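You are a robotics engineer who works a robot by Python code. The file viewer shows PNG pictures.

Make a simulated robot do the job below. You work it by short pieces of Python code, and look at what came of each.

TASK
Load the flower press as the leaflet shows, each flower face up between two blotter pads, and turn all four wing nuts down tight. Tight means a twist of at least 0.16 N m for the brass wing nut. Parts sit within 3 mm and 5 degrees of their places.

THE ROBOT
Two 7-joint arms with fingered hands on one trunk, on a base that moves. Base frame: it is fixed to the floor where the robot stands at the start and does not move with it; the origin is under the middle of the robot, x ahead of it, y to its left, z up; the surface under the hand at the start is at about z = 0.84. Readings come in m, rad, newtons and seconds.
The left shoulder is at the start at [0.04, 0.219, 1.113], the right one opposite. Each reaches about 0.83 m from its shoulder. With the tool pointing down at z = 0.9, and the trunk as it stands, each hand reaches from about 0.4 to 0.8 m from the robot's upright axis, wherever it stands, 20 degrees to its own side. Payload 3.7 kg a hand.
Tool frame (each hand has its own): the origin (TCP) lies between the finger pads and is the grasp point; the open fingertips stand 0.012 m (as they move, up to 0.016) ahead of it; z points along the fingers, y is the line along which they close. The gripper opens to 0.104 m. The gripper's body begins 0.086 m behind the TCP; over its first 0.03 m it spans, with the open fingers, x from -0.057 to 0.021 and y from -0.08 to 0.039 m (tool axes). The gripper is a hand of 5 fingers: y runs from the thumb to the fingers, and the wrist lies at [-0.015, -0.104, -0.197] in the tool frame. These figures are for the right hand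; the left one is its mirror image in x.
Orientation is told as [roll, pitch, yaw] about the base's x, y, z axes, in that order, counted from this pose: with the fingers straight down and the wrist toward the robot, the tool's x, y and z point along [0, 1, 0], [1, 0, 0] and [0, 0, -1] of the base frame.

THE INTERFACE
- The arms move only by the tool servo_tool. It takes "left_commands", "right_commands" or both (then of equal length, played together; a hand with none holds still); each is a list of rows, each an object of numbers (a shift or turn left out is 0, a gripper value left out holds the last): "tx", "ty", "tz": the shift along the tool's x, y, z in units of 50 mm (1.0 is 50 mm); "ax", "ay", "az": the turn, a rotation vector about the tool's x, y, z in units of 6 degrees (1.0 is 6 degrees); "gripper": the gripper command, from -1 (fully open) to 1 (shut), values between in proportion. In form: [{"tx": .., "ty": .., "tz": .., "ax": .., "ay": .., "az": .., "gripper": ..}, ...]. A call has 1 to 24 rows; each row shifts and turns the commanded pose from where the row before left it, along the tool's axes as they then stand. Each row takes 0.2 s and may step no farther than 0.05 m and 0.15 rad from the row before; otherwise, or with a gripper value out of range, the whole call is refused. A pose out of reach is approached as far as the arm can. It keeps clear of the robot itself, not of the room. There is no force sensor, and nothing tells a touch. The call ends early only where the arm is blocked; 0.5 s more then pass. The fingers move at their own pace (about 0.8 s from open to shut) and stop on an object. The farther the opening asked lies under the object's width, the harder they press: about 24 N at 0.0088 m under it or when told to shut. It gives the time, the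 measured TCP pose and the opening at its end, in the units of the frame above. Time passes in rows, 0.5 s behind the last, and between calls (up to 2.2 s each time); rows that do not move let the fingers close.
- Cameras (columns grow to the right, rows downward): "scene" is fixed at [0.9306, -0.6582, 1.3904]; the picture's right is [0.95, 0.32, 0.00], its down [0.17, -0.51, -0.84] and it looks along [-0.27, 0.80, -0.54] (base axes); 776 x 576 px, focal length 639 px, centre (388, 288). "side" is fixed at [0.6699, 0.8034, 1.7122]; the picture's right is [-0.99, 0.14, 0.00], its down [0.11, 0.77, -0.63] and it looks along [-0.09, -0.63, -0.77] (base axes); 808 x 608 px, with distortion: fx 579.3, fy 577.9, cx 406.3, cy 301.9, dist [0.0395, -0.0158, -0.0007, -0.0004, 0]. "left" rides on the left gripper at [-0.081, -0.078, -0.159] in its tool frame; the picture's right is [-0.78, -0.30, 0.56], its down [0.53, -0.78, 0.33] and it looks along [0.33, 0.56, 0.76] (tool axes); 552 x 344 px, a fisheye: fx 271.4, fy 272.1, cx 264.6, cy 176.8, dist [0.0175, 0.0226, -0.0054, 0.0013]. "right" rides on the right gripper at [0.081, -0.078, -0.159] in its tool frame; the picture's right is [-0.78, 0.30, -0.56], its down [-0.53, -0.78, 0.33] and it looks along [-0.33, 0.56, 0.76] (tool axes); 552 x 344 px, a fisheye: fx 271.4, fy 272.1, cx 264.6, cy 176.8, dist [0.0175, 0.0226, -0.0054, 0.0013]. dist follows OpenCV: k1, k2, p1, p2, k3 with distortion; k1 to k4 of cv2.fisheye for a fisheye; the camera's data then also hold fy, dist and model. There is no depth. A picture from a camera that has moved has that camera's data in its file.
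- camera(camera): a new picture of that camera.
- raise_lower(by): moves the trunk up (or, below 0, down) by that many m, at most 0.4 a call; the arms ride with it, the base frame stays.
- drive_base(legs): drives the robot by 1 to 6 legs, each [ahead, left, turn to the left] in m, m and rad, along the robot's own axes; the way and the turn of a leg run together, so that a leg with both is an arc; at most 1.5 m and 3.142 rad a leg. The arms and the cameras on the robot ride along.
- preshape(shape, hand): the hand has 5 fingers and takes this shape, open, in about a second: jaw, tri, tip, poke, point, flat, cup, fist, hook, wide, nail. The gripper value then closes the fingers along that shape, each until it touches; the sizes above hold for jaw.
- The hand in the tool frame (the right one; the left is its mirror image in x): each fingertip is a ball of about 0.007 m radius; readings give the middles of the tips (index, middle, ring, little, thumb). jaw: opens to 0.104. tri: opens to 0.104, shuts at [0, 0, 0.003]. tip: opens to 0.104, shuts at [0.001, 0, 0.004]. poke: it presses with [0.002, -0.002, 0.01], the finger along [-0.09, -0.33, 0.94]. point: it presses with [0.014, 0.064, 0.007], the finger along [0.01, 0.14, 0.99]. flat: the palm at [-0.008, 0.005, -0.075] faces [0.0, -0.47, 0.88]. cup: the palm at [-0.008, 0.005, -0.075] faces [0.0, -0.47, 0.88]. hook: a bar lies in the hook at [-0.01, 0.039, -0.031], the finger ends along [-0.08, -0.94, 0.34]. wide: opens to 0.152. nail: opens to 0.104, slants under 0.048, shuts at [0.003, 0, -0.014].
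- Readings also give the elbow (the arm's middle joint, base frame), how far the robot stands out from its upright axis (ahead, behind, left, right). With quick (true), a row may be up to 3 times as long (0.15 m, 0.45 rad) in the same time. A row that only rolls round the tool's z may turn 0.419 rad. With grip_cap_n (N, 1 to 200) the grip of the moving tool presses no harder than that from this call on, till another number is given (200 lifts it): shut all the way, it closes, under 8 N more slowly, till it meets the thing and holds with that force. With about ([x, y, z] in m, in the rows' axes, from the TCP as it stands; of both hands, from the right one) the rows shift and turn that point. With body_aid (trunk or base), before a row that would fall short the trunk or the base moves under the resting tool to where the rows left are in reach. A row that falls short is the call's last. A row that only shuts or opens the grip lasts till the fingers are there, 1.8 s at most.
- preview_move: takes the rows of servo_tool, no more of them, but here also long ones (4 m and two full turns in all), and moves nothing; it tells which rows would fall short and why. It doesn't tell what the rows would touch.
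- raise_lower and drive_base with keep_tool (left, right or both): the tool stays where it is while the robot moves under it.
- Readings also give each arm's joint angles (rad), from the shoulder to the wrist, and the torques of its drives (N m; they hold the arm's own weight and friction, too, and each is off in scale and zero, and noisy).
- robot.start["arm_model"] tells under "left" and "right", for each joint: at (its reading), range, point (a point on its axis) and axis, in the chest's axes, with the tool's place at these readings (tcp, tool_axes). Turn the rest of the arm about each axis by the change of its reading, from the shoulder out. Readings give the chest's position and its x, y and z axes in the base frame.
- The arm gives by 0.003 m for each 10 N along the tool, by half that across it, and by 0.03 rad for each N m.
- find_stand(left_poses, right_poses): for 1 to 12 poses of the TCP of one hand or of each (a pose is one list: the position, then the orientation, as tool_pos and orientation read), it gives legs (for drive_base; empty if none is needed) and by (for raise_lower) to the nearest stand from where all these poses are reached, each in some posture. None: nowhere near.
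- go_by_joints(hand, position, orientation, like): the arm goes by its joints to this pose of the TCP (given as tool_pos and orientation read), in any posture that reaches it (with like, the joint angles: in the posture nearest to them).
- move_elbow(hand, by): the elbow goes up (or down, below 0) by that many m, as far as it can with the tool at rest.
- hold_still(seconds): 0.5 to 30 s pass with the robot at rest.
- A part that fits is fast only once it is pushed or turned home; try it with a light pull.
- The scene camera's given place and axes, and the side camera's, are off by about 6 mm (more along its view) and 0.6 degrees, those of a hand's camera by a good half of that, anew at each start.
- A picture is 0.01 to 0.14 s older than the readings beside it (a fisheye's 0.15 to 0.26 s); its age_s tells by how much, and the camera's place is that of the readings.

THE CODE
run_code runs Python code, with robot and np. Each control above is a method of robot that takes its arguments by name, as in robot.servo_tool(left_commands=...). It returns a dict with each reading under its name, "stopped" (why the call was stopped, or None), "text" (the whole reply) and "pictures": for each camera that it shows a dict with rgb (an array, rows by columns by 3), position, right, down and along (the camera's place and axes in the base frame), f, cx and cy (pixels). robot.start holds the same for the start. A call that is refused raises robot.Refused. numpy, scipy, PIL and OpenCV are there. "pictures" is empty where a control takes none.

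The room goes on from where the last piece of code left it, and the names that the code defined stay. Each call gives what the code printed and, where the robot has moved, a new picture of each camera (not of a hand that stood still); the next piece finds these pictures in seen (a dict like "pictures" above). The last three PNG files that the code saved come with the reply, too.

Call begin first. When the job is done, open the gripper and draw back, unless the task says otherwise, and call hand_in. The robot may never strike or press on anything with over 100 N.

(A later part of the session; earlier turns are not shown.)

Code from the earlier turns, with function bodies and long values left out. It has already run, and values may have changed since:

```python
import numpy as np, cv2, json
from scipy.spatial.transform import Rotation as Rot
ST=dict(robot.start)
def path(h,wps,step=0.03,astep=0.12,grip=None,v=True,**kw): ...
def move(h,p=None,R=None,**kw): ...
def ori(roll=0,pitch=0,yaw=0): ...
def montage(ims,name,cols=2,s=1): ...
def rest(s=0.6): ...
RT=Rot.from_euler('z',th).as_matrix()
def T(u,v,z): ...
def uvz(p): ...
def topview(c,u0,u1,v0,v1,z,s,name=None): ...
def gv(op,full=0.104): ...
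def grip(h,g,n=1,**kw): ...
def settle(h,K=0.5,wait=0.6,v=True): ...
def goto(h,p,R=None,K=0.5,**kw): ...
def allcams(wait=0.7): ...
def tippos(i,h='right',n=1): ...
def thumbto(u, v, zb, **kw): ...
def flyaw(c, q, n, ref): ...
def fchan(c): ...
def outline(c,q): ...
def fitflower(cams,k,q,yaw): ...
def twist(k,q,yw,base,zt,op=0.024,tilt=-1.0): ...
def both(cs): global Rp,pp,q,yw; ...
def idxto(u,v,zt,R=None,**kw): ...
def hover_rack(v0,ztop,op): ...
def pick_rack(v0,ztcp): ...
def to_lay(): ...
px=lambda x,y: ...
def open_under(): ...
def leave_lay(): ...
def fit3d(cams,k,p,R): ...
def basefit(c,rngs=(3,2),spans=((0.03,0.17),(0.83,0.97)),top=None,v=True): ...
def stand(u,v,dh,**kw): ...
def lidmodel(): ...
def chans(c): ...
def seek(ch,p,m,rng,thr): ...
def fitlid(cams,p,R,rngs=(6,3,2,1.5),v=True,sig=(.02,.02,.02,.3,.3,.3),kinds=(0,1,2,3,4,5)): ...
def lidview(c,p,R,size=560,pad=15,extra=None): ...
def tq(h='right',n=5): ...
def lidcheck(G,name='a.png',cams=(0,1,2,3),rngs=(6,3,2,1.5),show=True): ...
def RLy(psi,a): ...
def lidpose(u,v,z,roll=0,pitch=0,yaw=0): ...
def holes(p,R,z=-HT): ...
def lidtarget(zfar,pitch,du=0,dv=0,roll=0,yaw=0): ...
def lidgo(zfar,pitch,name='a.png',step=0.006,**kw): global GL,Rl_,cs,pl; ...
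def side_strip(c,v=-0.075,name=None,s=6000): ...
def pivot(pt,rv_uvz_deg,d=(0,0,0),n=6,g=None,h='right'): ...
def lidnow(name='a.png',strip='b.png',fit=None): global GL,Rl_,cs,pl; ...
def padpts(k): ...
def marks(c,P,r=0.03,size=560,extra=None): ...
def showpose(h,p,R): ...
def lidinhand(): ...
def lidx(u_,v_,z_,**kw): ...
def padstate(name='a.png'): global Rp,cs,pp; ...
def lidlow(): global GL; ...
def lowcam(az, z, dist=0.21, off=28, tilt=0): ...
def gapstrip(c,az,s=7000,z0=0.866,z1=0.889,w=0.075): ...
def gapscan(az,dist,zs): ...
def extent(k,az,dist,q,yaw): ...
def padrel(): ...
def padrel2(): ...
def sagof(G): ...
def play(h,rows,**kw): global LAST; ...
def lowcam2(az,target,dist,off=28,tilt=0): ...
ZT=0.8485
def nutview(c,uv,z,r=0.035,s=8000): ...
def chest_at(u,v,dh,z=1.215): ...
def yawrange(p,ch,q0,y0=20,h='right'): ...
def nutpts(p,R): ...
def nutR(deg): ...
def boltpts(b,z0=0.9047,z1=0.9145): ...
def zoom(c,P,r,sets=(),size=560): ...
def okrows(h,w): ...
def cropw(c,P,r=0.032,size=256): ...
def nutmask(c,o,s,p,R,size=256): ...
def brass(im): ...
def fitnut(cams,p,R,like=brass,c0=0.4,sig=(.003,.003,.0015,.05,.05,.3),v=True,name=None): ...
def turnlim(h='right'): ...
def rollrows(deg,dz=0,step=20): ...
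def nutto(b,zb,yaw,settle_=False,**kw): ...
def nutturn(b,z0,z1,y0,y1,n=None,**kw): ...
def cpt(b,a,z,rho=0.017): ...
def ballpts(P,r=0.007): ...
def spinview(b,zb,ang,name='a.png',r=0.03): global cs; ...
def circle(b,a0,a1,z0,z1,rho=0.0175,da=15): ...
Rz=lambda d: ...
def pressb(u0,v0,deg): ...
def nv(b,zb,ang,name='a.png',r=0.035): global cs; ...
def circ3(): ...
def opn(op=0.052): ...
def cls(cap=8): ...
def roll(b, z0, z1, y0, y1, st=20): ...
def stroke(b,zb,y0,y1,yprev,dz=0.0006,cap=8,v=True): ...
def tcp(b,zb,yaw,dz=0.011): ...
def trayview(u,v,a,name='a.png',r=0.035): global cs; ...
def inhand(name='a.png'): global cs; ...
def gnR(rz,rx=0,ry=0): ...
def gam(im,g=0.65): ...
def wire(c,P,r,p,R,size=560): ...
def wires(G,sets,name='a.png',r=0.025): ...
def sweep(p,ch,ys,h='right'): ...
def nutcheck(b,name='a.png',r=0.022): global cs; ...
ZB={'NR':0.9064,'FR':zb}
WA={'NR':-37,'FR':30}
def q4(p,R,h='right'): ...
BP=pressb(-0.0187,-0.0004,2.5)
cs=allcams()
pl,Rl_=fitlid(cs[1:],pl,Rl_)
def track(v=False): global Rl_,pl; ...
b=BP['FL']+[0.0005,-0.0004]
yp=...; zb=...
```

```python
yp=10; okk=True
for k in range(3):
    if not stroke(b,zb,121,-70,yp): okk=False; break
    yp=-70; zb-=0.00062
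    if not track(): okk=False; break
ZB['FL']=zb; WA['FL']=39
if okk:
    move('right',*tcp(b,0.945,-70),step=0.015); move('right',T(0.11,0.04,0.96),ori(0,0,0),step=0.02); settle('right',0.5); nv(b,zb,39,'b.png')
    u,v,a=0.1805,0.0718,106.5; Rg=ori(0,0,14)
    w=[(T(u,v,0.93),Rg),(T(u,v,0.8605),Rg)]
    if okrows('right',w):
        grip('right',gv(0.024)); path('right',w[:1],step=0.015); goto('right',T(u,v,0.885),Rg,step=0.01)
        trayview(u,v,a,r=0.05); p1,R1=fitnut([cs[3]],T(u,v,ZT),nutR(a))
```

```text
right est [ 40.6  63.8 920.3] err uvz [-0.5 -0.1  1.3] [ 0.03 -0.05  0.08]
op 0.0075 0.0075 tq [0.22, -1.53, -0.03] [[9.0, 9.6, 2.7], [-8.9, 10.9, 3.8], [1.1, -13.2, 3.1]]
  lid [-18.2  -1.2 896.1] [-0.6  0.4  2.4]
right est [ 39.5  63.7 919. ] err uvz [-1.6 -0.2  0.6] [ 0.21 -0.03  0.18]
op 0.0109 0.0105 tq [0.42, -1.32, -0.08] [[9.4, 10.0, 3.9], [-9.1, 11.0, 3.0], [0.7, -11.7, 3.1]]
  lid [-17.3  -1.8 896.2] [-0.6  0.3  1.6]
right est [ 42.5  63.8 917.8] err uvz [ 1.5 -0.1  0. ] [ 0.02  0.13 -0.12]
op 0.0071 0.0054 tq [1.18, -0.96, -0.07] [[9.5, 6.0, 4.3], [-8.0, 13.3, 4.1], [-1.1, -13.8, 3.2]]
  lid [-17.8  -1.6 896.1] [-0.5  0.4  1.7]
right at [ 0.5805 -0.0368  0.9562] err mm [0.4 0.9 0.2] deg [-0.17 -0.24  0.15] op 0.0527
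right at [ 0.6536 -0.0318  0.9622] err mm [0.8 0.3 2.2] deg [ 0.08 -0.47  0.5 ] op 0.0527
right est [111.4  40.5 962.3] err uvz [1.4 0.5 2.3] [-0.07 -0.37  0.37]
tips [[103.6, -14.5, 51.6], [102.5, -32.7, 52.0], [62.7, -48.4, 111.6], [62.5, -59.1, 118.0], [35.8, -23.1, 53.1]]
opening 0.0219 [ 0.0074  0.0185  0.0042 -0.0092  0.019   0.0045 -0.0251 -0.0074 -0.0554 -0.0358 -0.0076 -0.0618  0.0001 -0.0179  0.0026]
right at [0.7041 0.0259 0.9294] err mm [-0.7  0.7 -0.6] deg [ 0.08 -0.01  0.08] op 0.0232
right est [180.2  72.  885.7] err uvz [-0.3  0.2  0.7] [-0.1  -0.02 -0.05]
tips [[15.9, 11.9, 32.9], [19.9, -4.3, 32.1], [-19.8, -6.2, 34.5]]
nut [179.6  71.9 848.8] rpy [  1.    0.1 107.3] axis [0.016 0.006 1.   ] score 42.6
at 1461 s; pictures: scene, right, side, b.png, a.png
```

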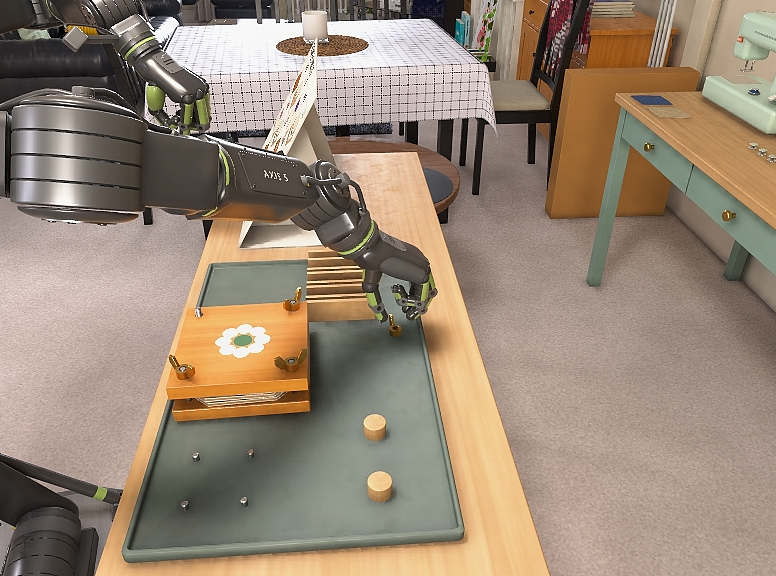

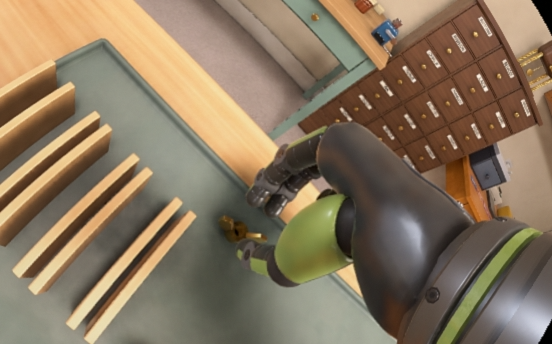

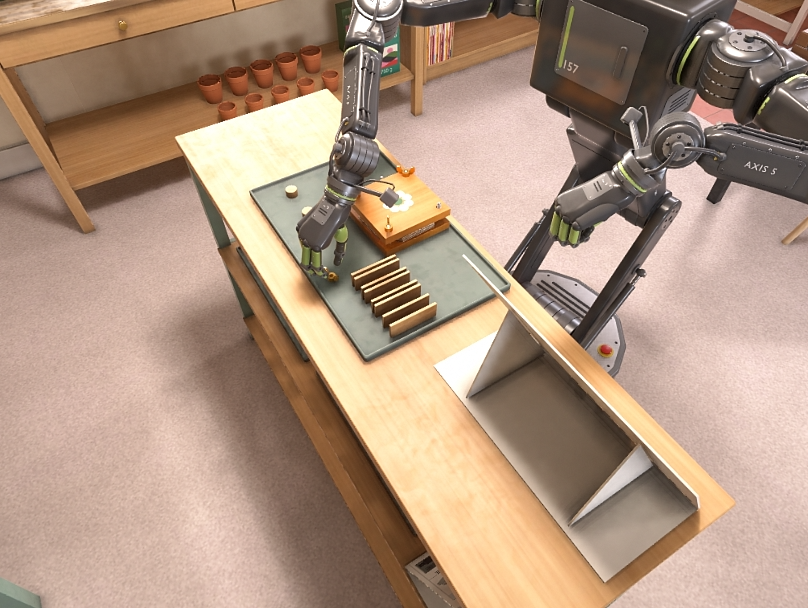

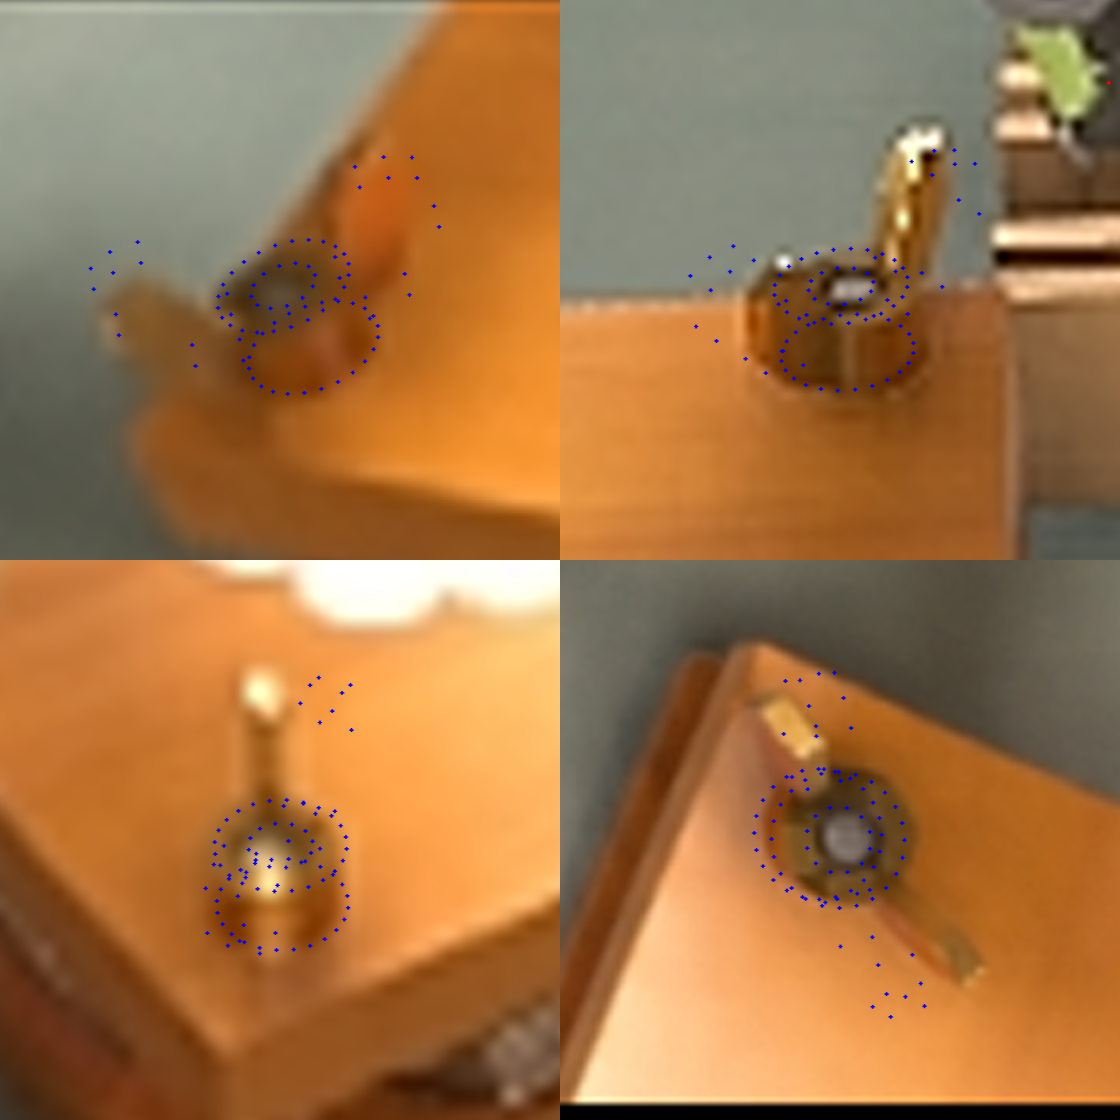

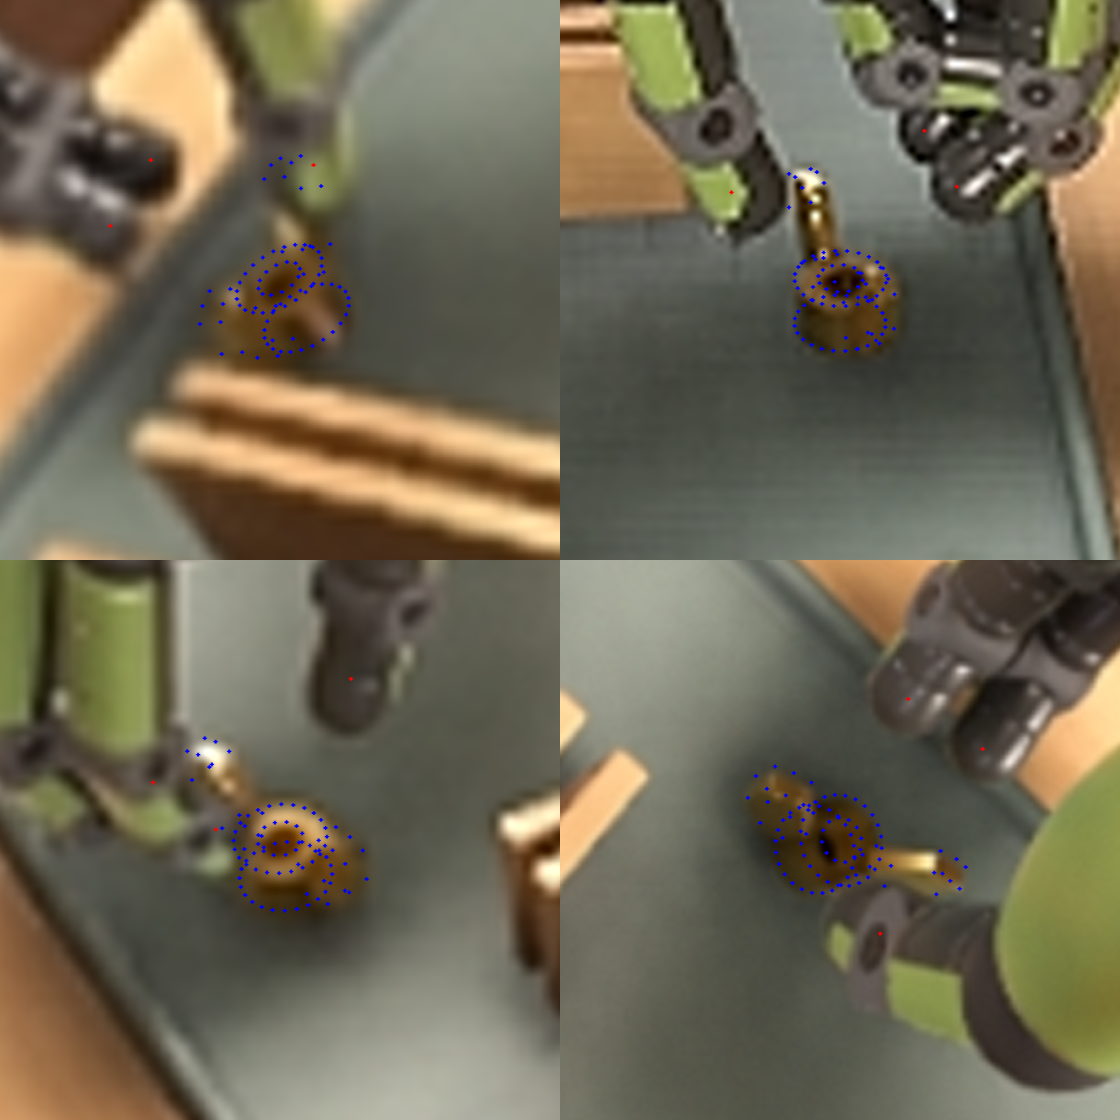

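```python
WA['FL']=58
u,v=0.1785,0.0716; Rg=ori(0,0,16)
goto('right',T(u,v,0.868),Rg,step=0.006); move('right',T(u,v,0.8602),Rg,step=0.004); settle('right',0)
cls(8); rest(0.6); print(ST['right_opening'],circ3())
move('right',T(u,v,0.885),Rg,step=0.008); move('right',T(u-0.02,v-0.02,0.945),Rg,step=0.015); move('right',T(0.13,0.02,0.95),ori(0,0,10)); settle('right')
GN=(np.array([0.0,0.0005,0.012]),gnR(0))
cs=allcams(); csA=cs; print(ST['right_opening'],circ3()); wires(GN,[(cs,3),(cs,1),(cs,2)])
```

```text
right est [178.5  72.1 868.1] err uvz [0.  0.5 0.1] [ 0.22  0.1  -0.  ]
right at [0.7022 0.0242 0.8599] err mm [-0.9 -0.  -0.3] deg [-0.09 -0.07  0.09] op 0.0234
right est [178.7  72.1 859.7] err uvz [ 0.2  0.5 -0.5] [-0.15 -0.03  0.03]
0.0154 (array([-0.6,  2.7]), np.float64(13.7), [[8.1, 13.3, 2.7], [-9.7, 13.0, 3.0], [0.7, -10.9, 1.8]])
right at [0.7033 0.0243 0.8848] err mm [ 0.2  0.1 -0.2] deg [-0.09 -0.07  0.09] op 0.0126
right at [ 0.6929 -0.0032  0.9448] err mm [ 0.2 -1.1 -0.2] deg [-0.02 -0.16  0.09] op 0.0113
right at [ 0.6823 -0.042   0.9514] err mm [3.1 0.5 1.4] deg [-0.19 -0.13  0.13] op 0.0138
right est [132.   19.4 950.6] err uvz [ 2.  -0.6  0.6] [-0.23  0.01  0.06]
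0.0138 (array([-0.4,  1.3]), np.float64(13.8), [[7.7, 12.5, 3.0], [-8.7, 12.3, 2.8], [0.9, -12.5, 2.0]])
at 1472 s; pictures: scene, right, side, a.png
```

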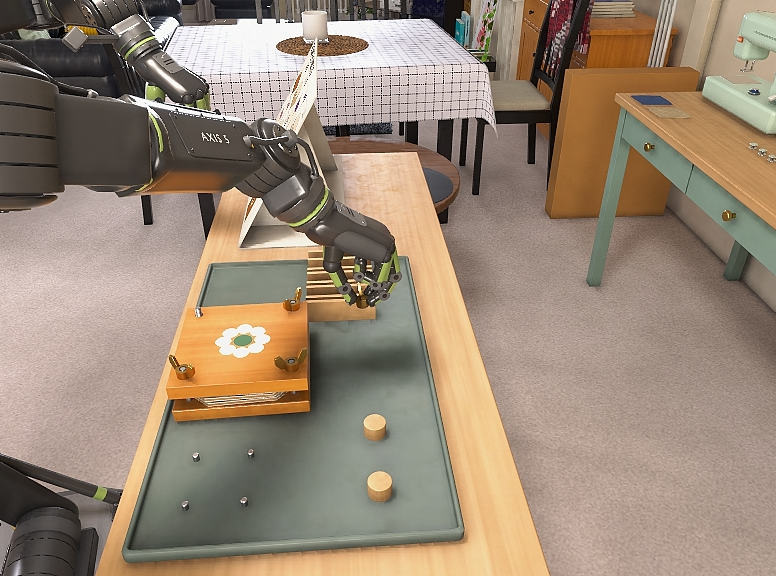

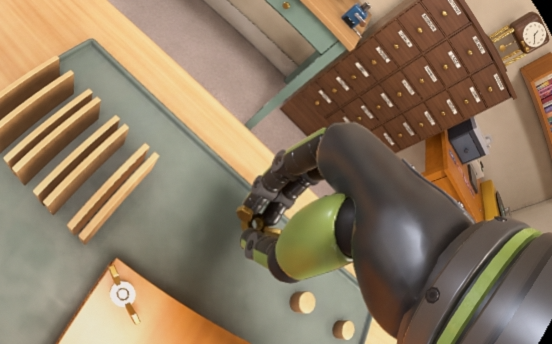

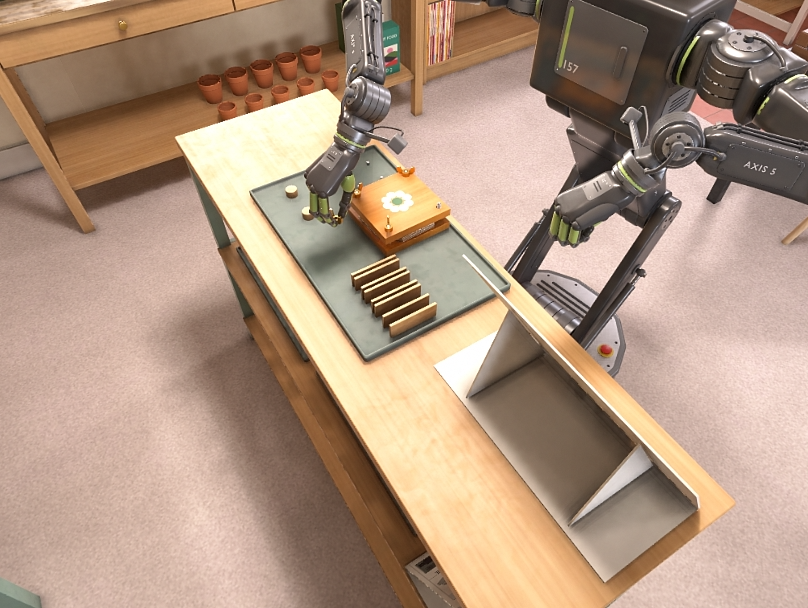

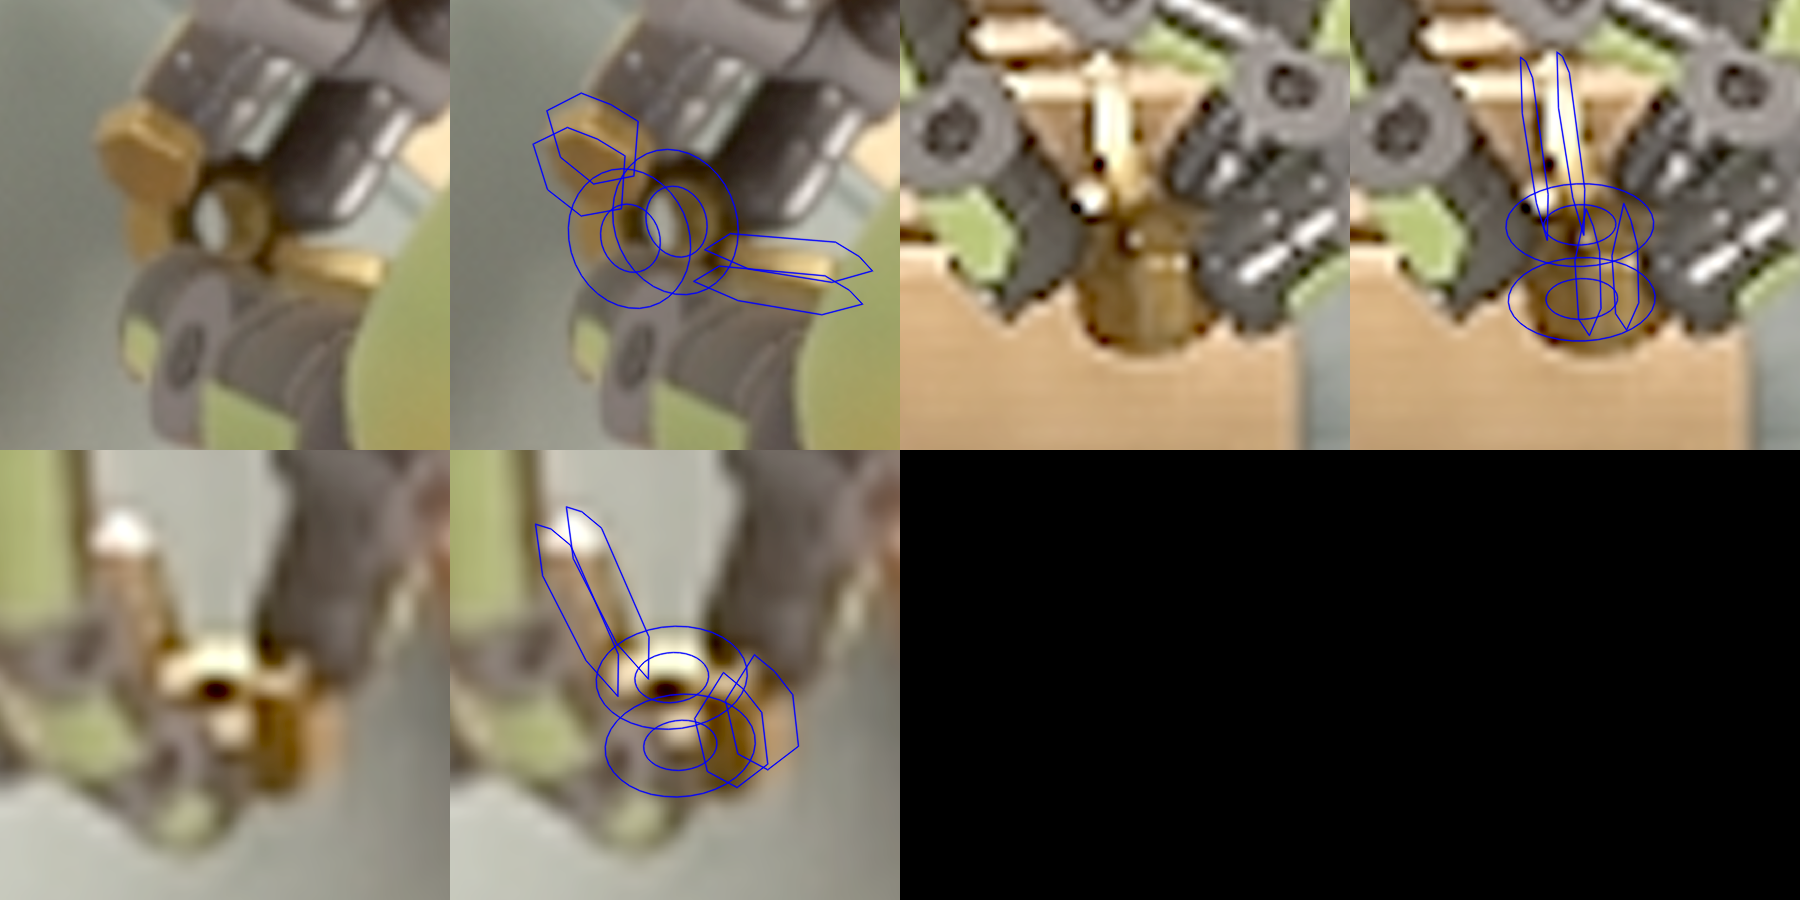

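```python
GN=(np.array([-0.0003,0.0011,0.0125]),gnR(0))
move('right',T(0.10,0.0,0.965),ori(0,0,15),step=0.015); move('right',T(-0.06,0.0,0.965),ori(0,0,20),step=0.02); settle('right')
cs=allcams(); pl,Rl_=fitlid(cs[1:],pl,Rl_); fitlid(cs[3:],pl,Rl_,sig=(.02,.02,.0002,.002,.002,.3))
BP=pressb(-0.0187,-0.0012,2.0); b=BP['NL']
montage([zoom(c,T(*BP[k],0.912),0.018,[boltpts(BP[k])],size=330) for k in ['NL'] for c in cs],'c.png',cols=4)
nutto(b,0.94,20,step=0.015); nutto(b,0.9185,20,True,step=0.006); nutcheck(b)
```

```text
right at [ 0.6592 -0.073   0.9652] err mm [-0.4 -0.2  0.2] deg [ 0.32 -0.04 -0.11] op 0.0139
right at [ 0.5108 -0.1361  0.9649] err mm [-2.1  0.5 -0.1] deg [ 0.03 -0.28 -0.19] op 0.0
right est [-61.    0.8 964.7] err uvz [-1.   0.8 -0.3] [-0.09 -0.17 -0.18]
lid centre [-17.5  -1.4 896. ] rpy [-0.22  0.34  1.61] n [0.006 0.004 1.   ] med 0.68 [123, 112, 63]
lid centre [-17.   -1.4 895.9] rpy [0.6  0.4  1.68] n [ 0.007 -0.01   1.   ] med 0.47 [63]
right est [-84.8  58.8 931.4] err uvz [-0.8  0.3  0.4] [-0.1  -0.05  0.36]
nut base by arm [-83.6  58.9 918.8] cmd [-83.1  58.7 918.6] op 0.0 bolt [-82.8  58.6]
at 1481 s; pictures: scene, right, side, c.png, a.png
```

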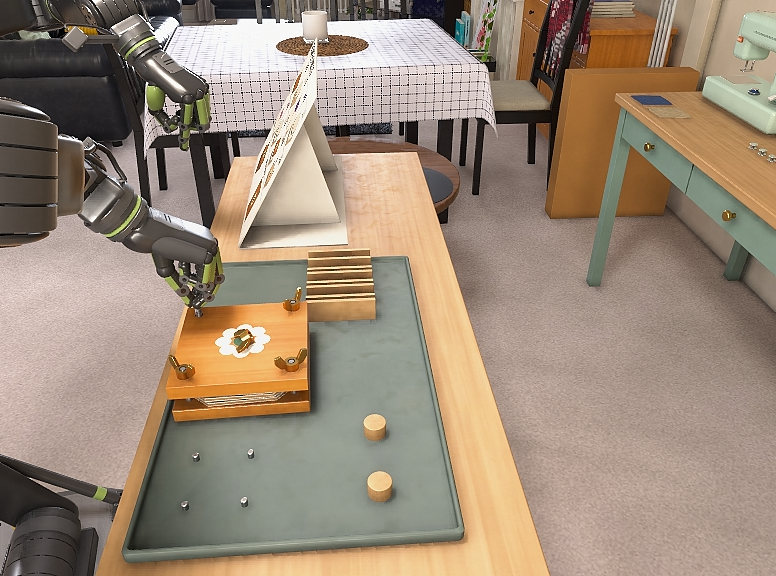

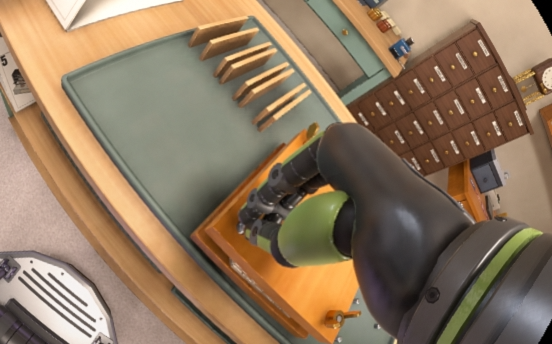

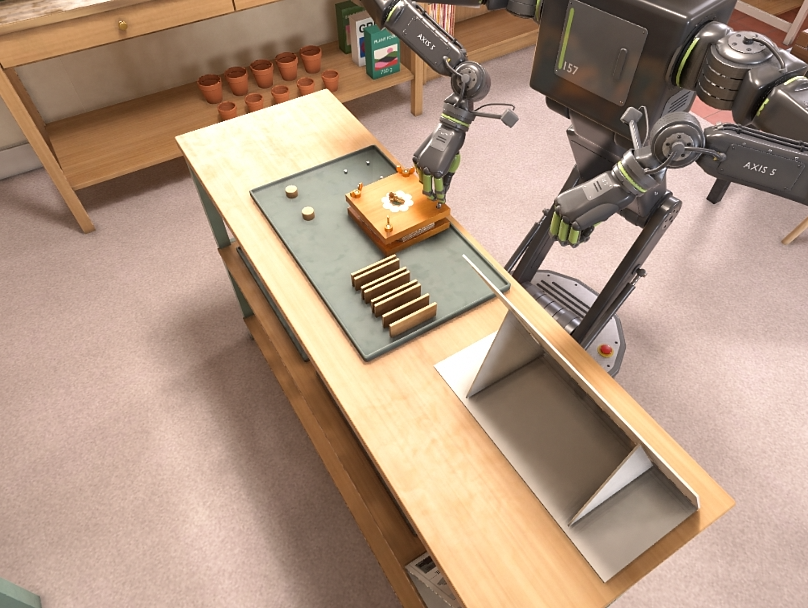

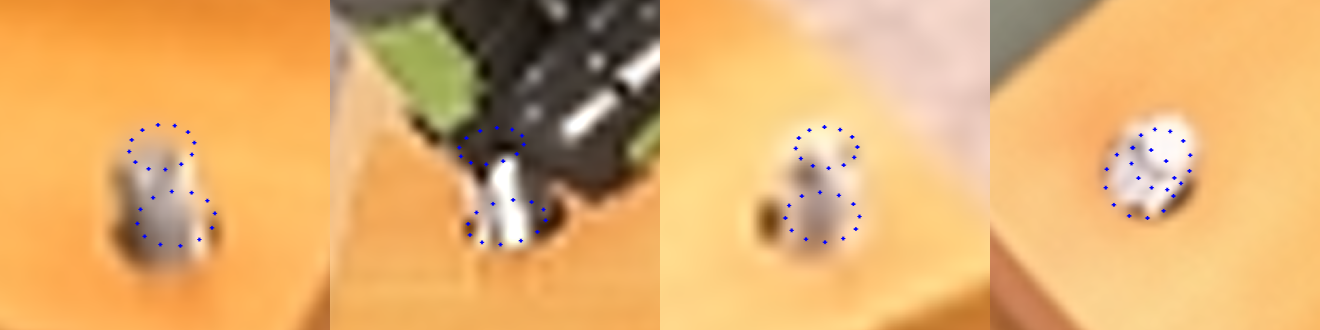

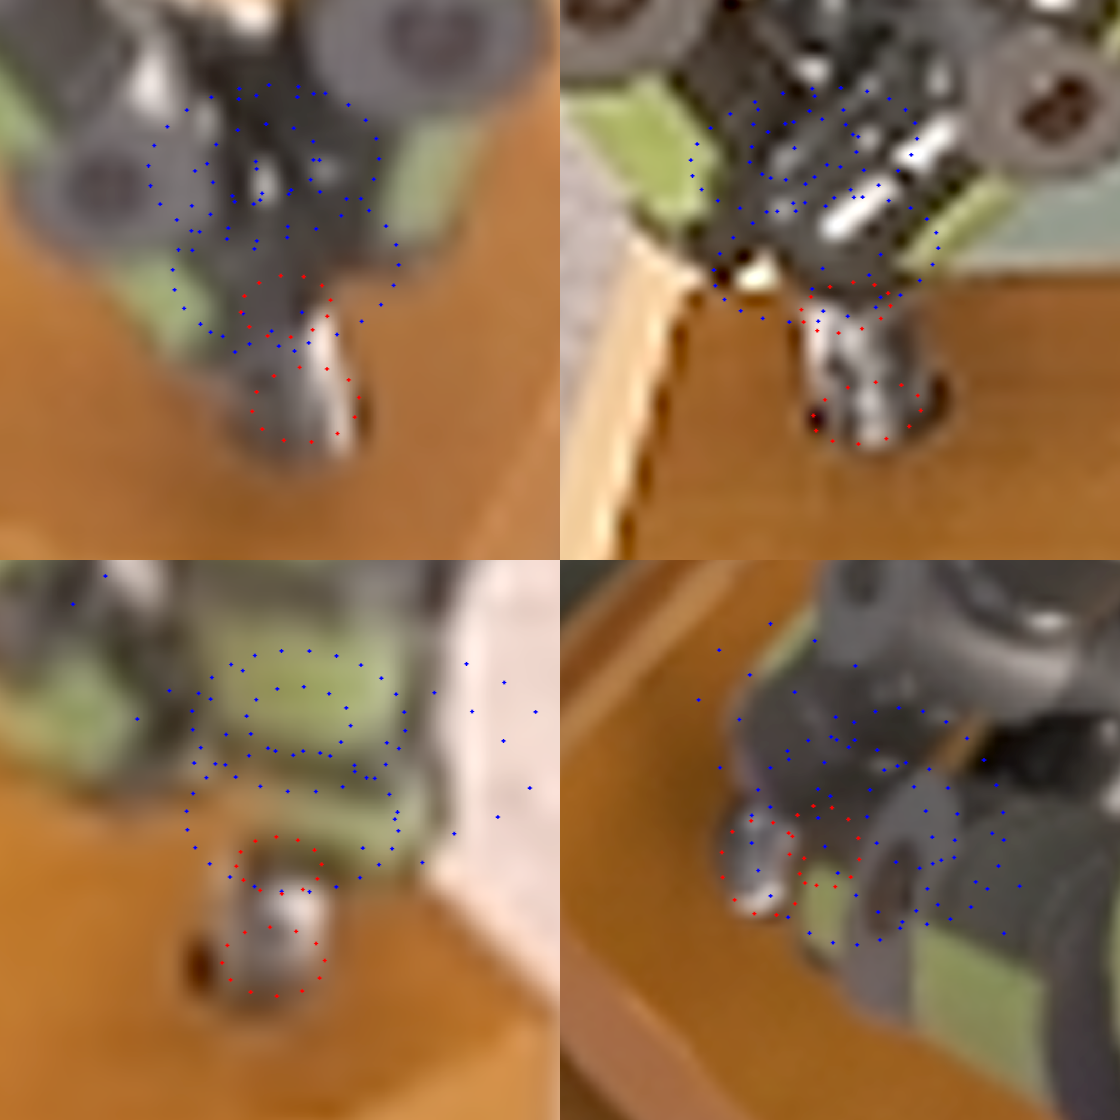

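```python
move('right',T(-0.083,0.058,0.96),ori(0,0,20),step=0.015); opn(0.04); move('right',T(0.02,-0.05,0.97),ori(0,0,10),step=0.02); settle('right')
cs=allcams(); pl,Rl_=fitlid(cs[1:],pl,Rl_)
montage([zoom(c,T(-0.016,-0.002,0.911),0.035) for c in cs],'a.png')
montage([topview(c,-0.06,0.02,-0.04,0.04,0.910,7000) for c in cs],'b.png')
```

```text
right at [ 0.4678 -0.0924  0.9607] err mm [-0.9  0.2  0.7] deg [-0.04 -0.12  0.39] op 0.0
right at [ 0.6051 -0.151   0.9698] err mm [-1.1 -0.5 -0.2] deg [0.14 0.3  0.07] op 0.0387
right est [ 19.  -50.8 969.4] err uvz [-1.  -0.8 -0.6] [0.19 0.19 0.06]
lid centre [-18.2  -1.5 895.8] rpy [-0.4   0.25  1.71] n [0.004 0.007 1.   ] med 0.66 [106, 113, 94]
at 1487 s; pictures: scene, right, side, a.png, b.png
```

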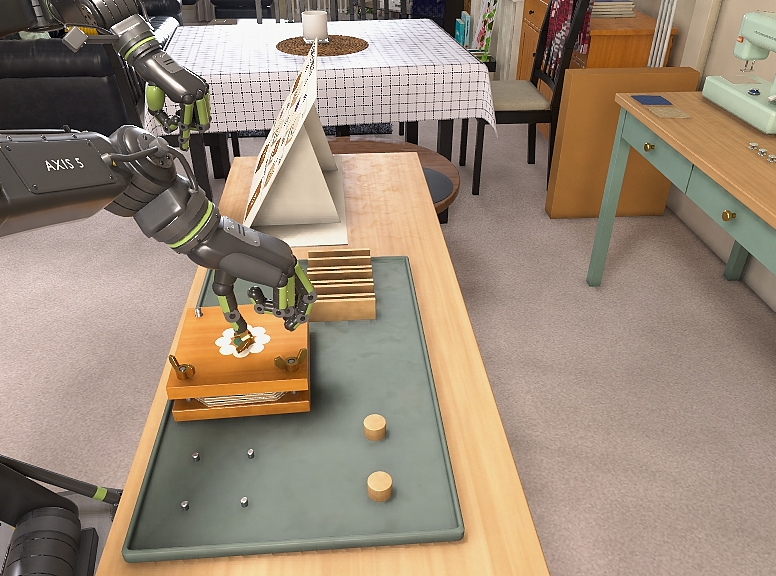

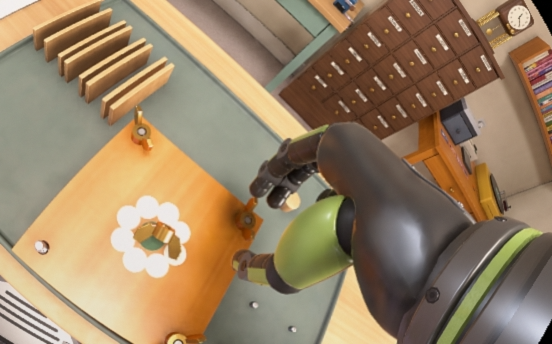

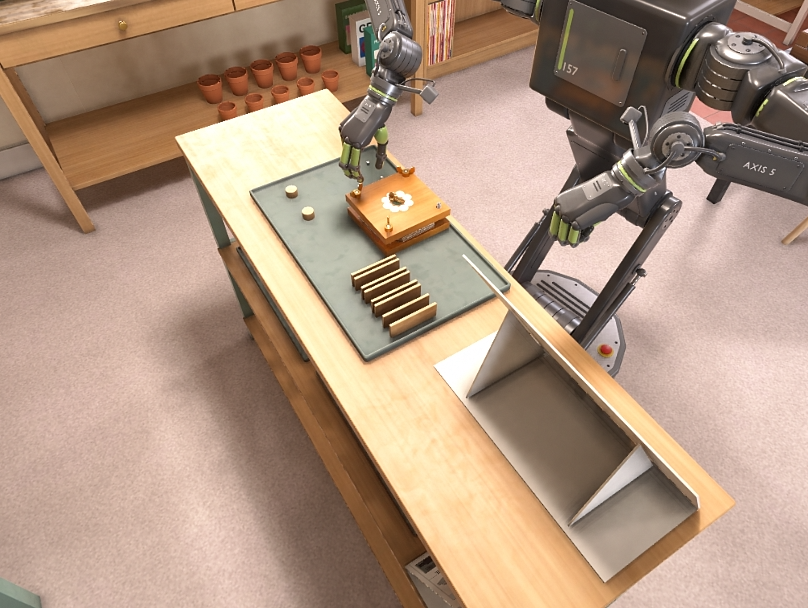

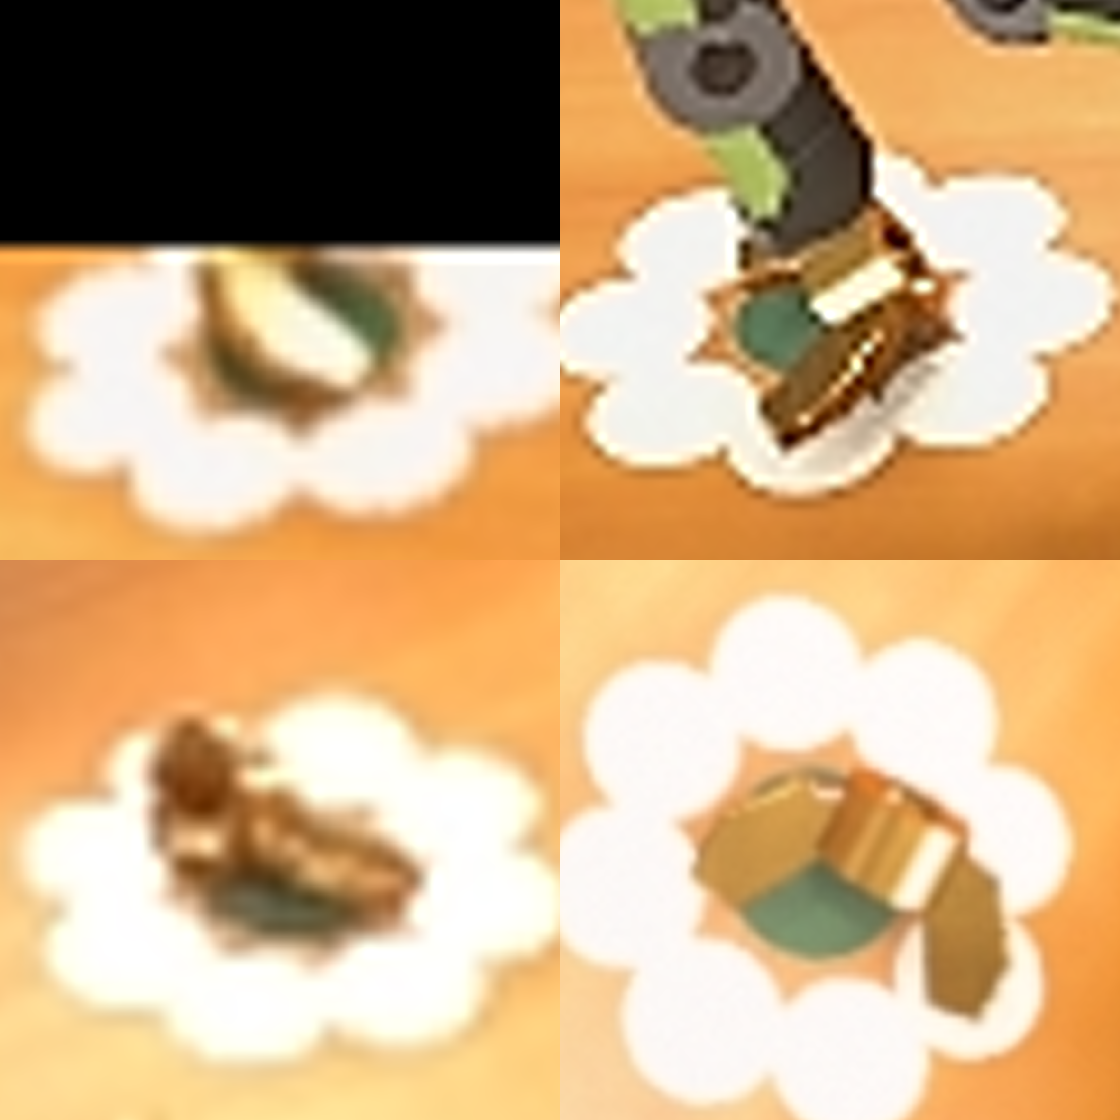

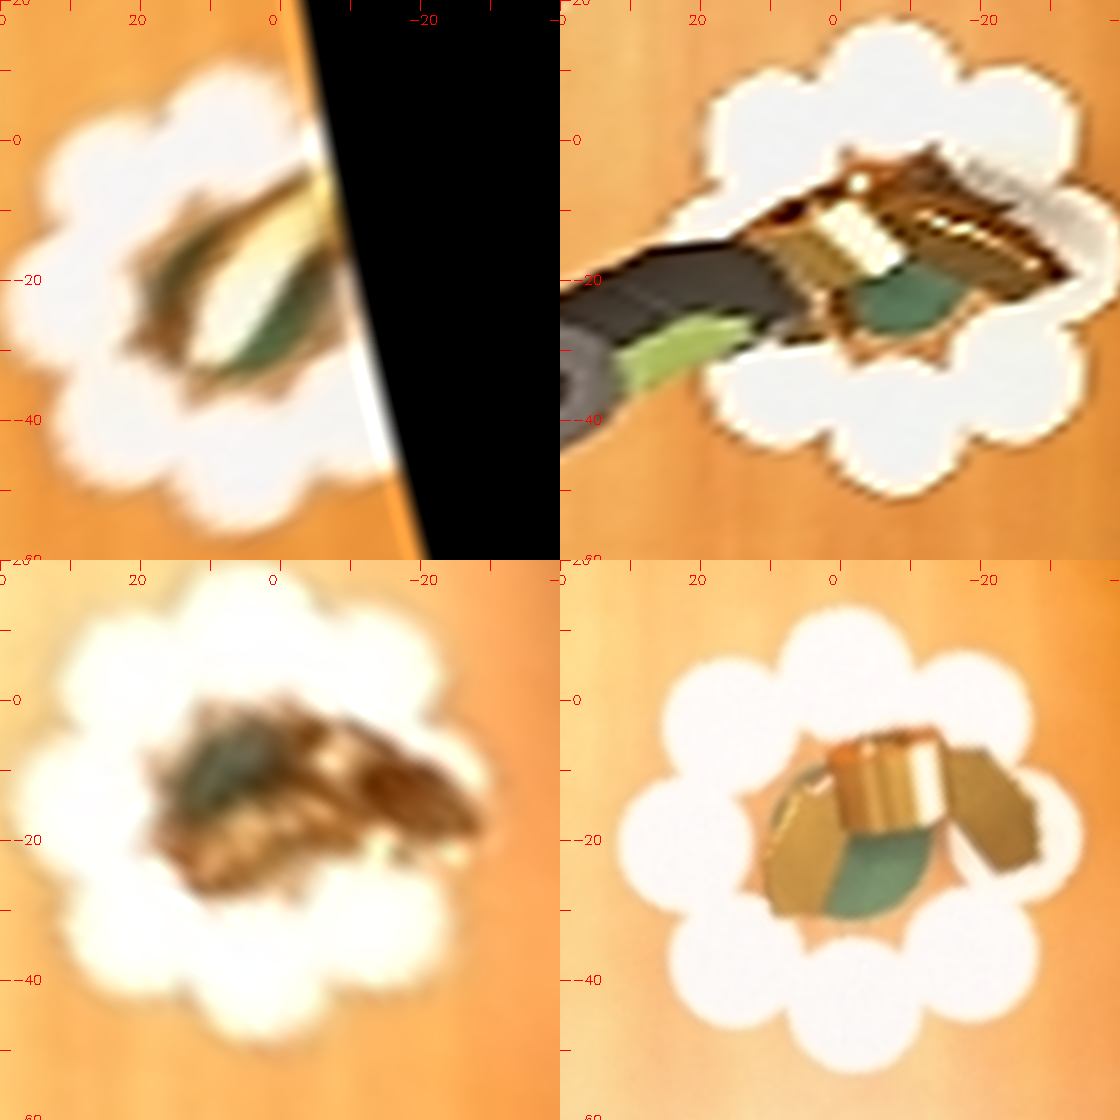

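```python
V1=cs
move('right',T(0.075,0.02,0.965),ori(0,0,50),step=0.02); settle('right'); V2=allcams()
move('right',T(-0.04,-0.075,0.965),ori(0,0,-30),step=0.02); settle('right'); V3=allcams()
ZL=0.9047
def sidepose(uh,vh,psi,phi=28.4,rho=0,zl=ZL):
    # hub centre at (uh,vh); axis heading psi, dipping phi below horizontal
    ps,ph=np.radians([psi,phi]); d=RT@np.array([np.cos(ps)*np.cos(ph),np.sin(ps)*np.cos(ph),-np.sin(ph)]); x=RT@np.array([np.sin(ps),-np.cos(ps),0]); R=np.c_[x,np.cross(d,x),d]@Rz(rho)
    return T(uh,vh,zl+0.0082*np.cos(ph)+0.005*abs(np.sin(ph)))-d*0.005,R
Pn,Rn=sidepose(-0.0131,-0.0068,191)
def wview(cams,Pn,Rn,name='a.png',r=0.028):
    ims=[]; P=Pn+Rn@[0,0,0.011]
    for c in cams: ims+=[wire(c,P,r,None,None,450),wire(c,P,r,Pn,Rn,450)]
    montage(ims,name,cols=4)
wview([V1[3],V2[3],V3[3],V2[1],V3[2],V3[1]],Pn,Rn)
```

```text
right at [ 0.6293 -0.0622  0.9642] err mm [ 0.6  2.2 -0.8] deg [ 0.12 -0.21  0.18] op 0.0387
right est [ 76.5  21.8 964.7] err uvz [ 1.5  1.8 -0.3] [ 0.08 -0.22  0.22]
right at [ 0.5594 -0.1972  0.965 ] err mm [-1.7  0.2  0. ] deg [ 0.38 -0.22 -0.32] op 0.0387
right est [-41.3 -74.5 964.8] err uvz [-1.3  0.5 -0.2] [ 0.27 -0.22 -0.15]
at 1495 s; pictures: scene, right, side, a.png
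```

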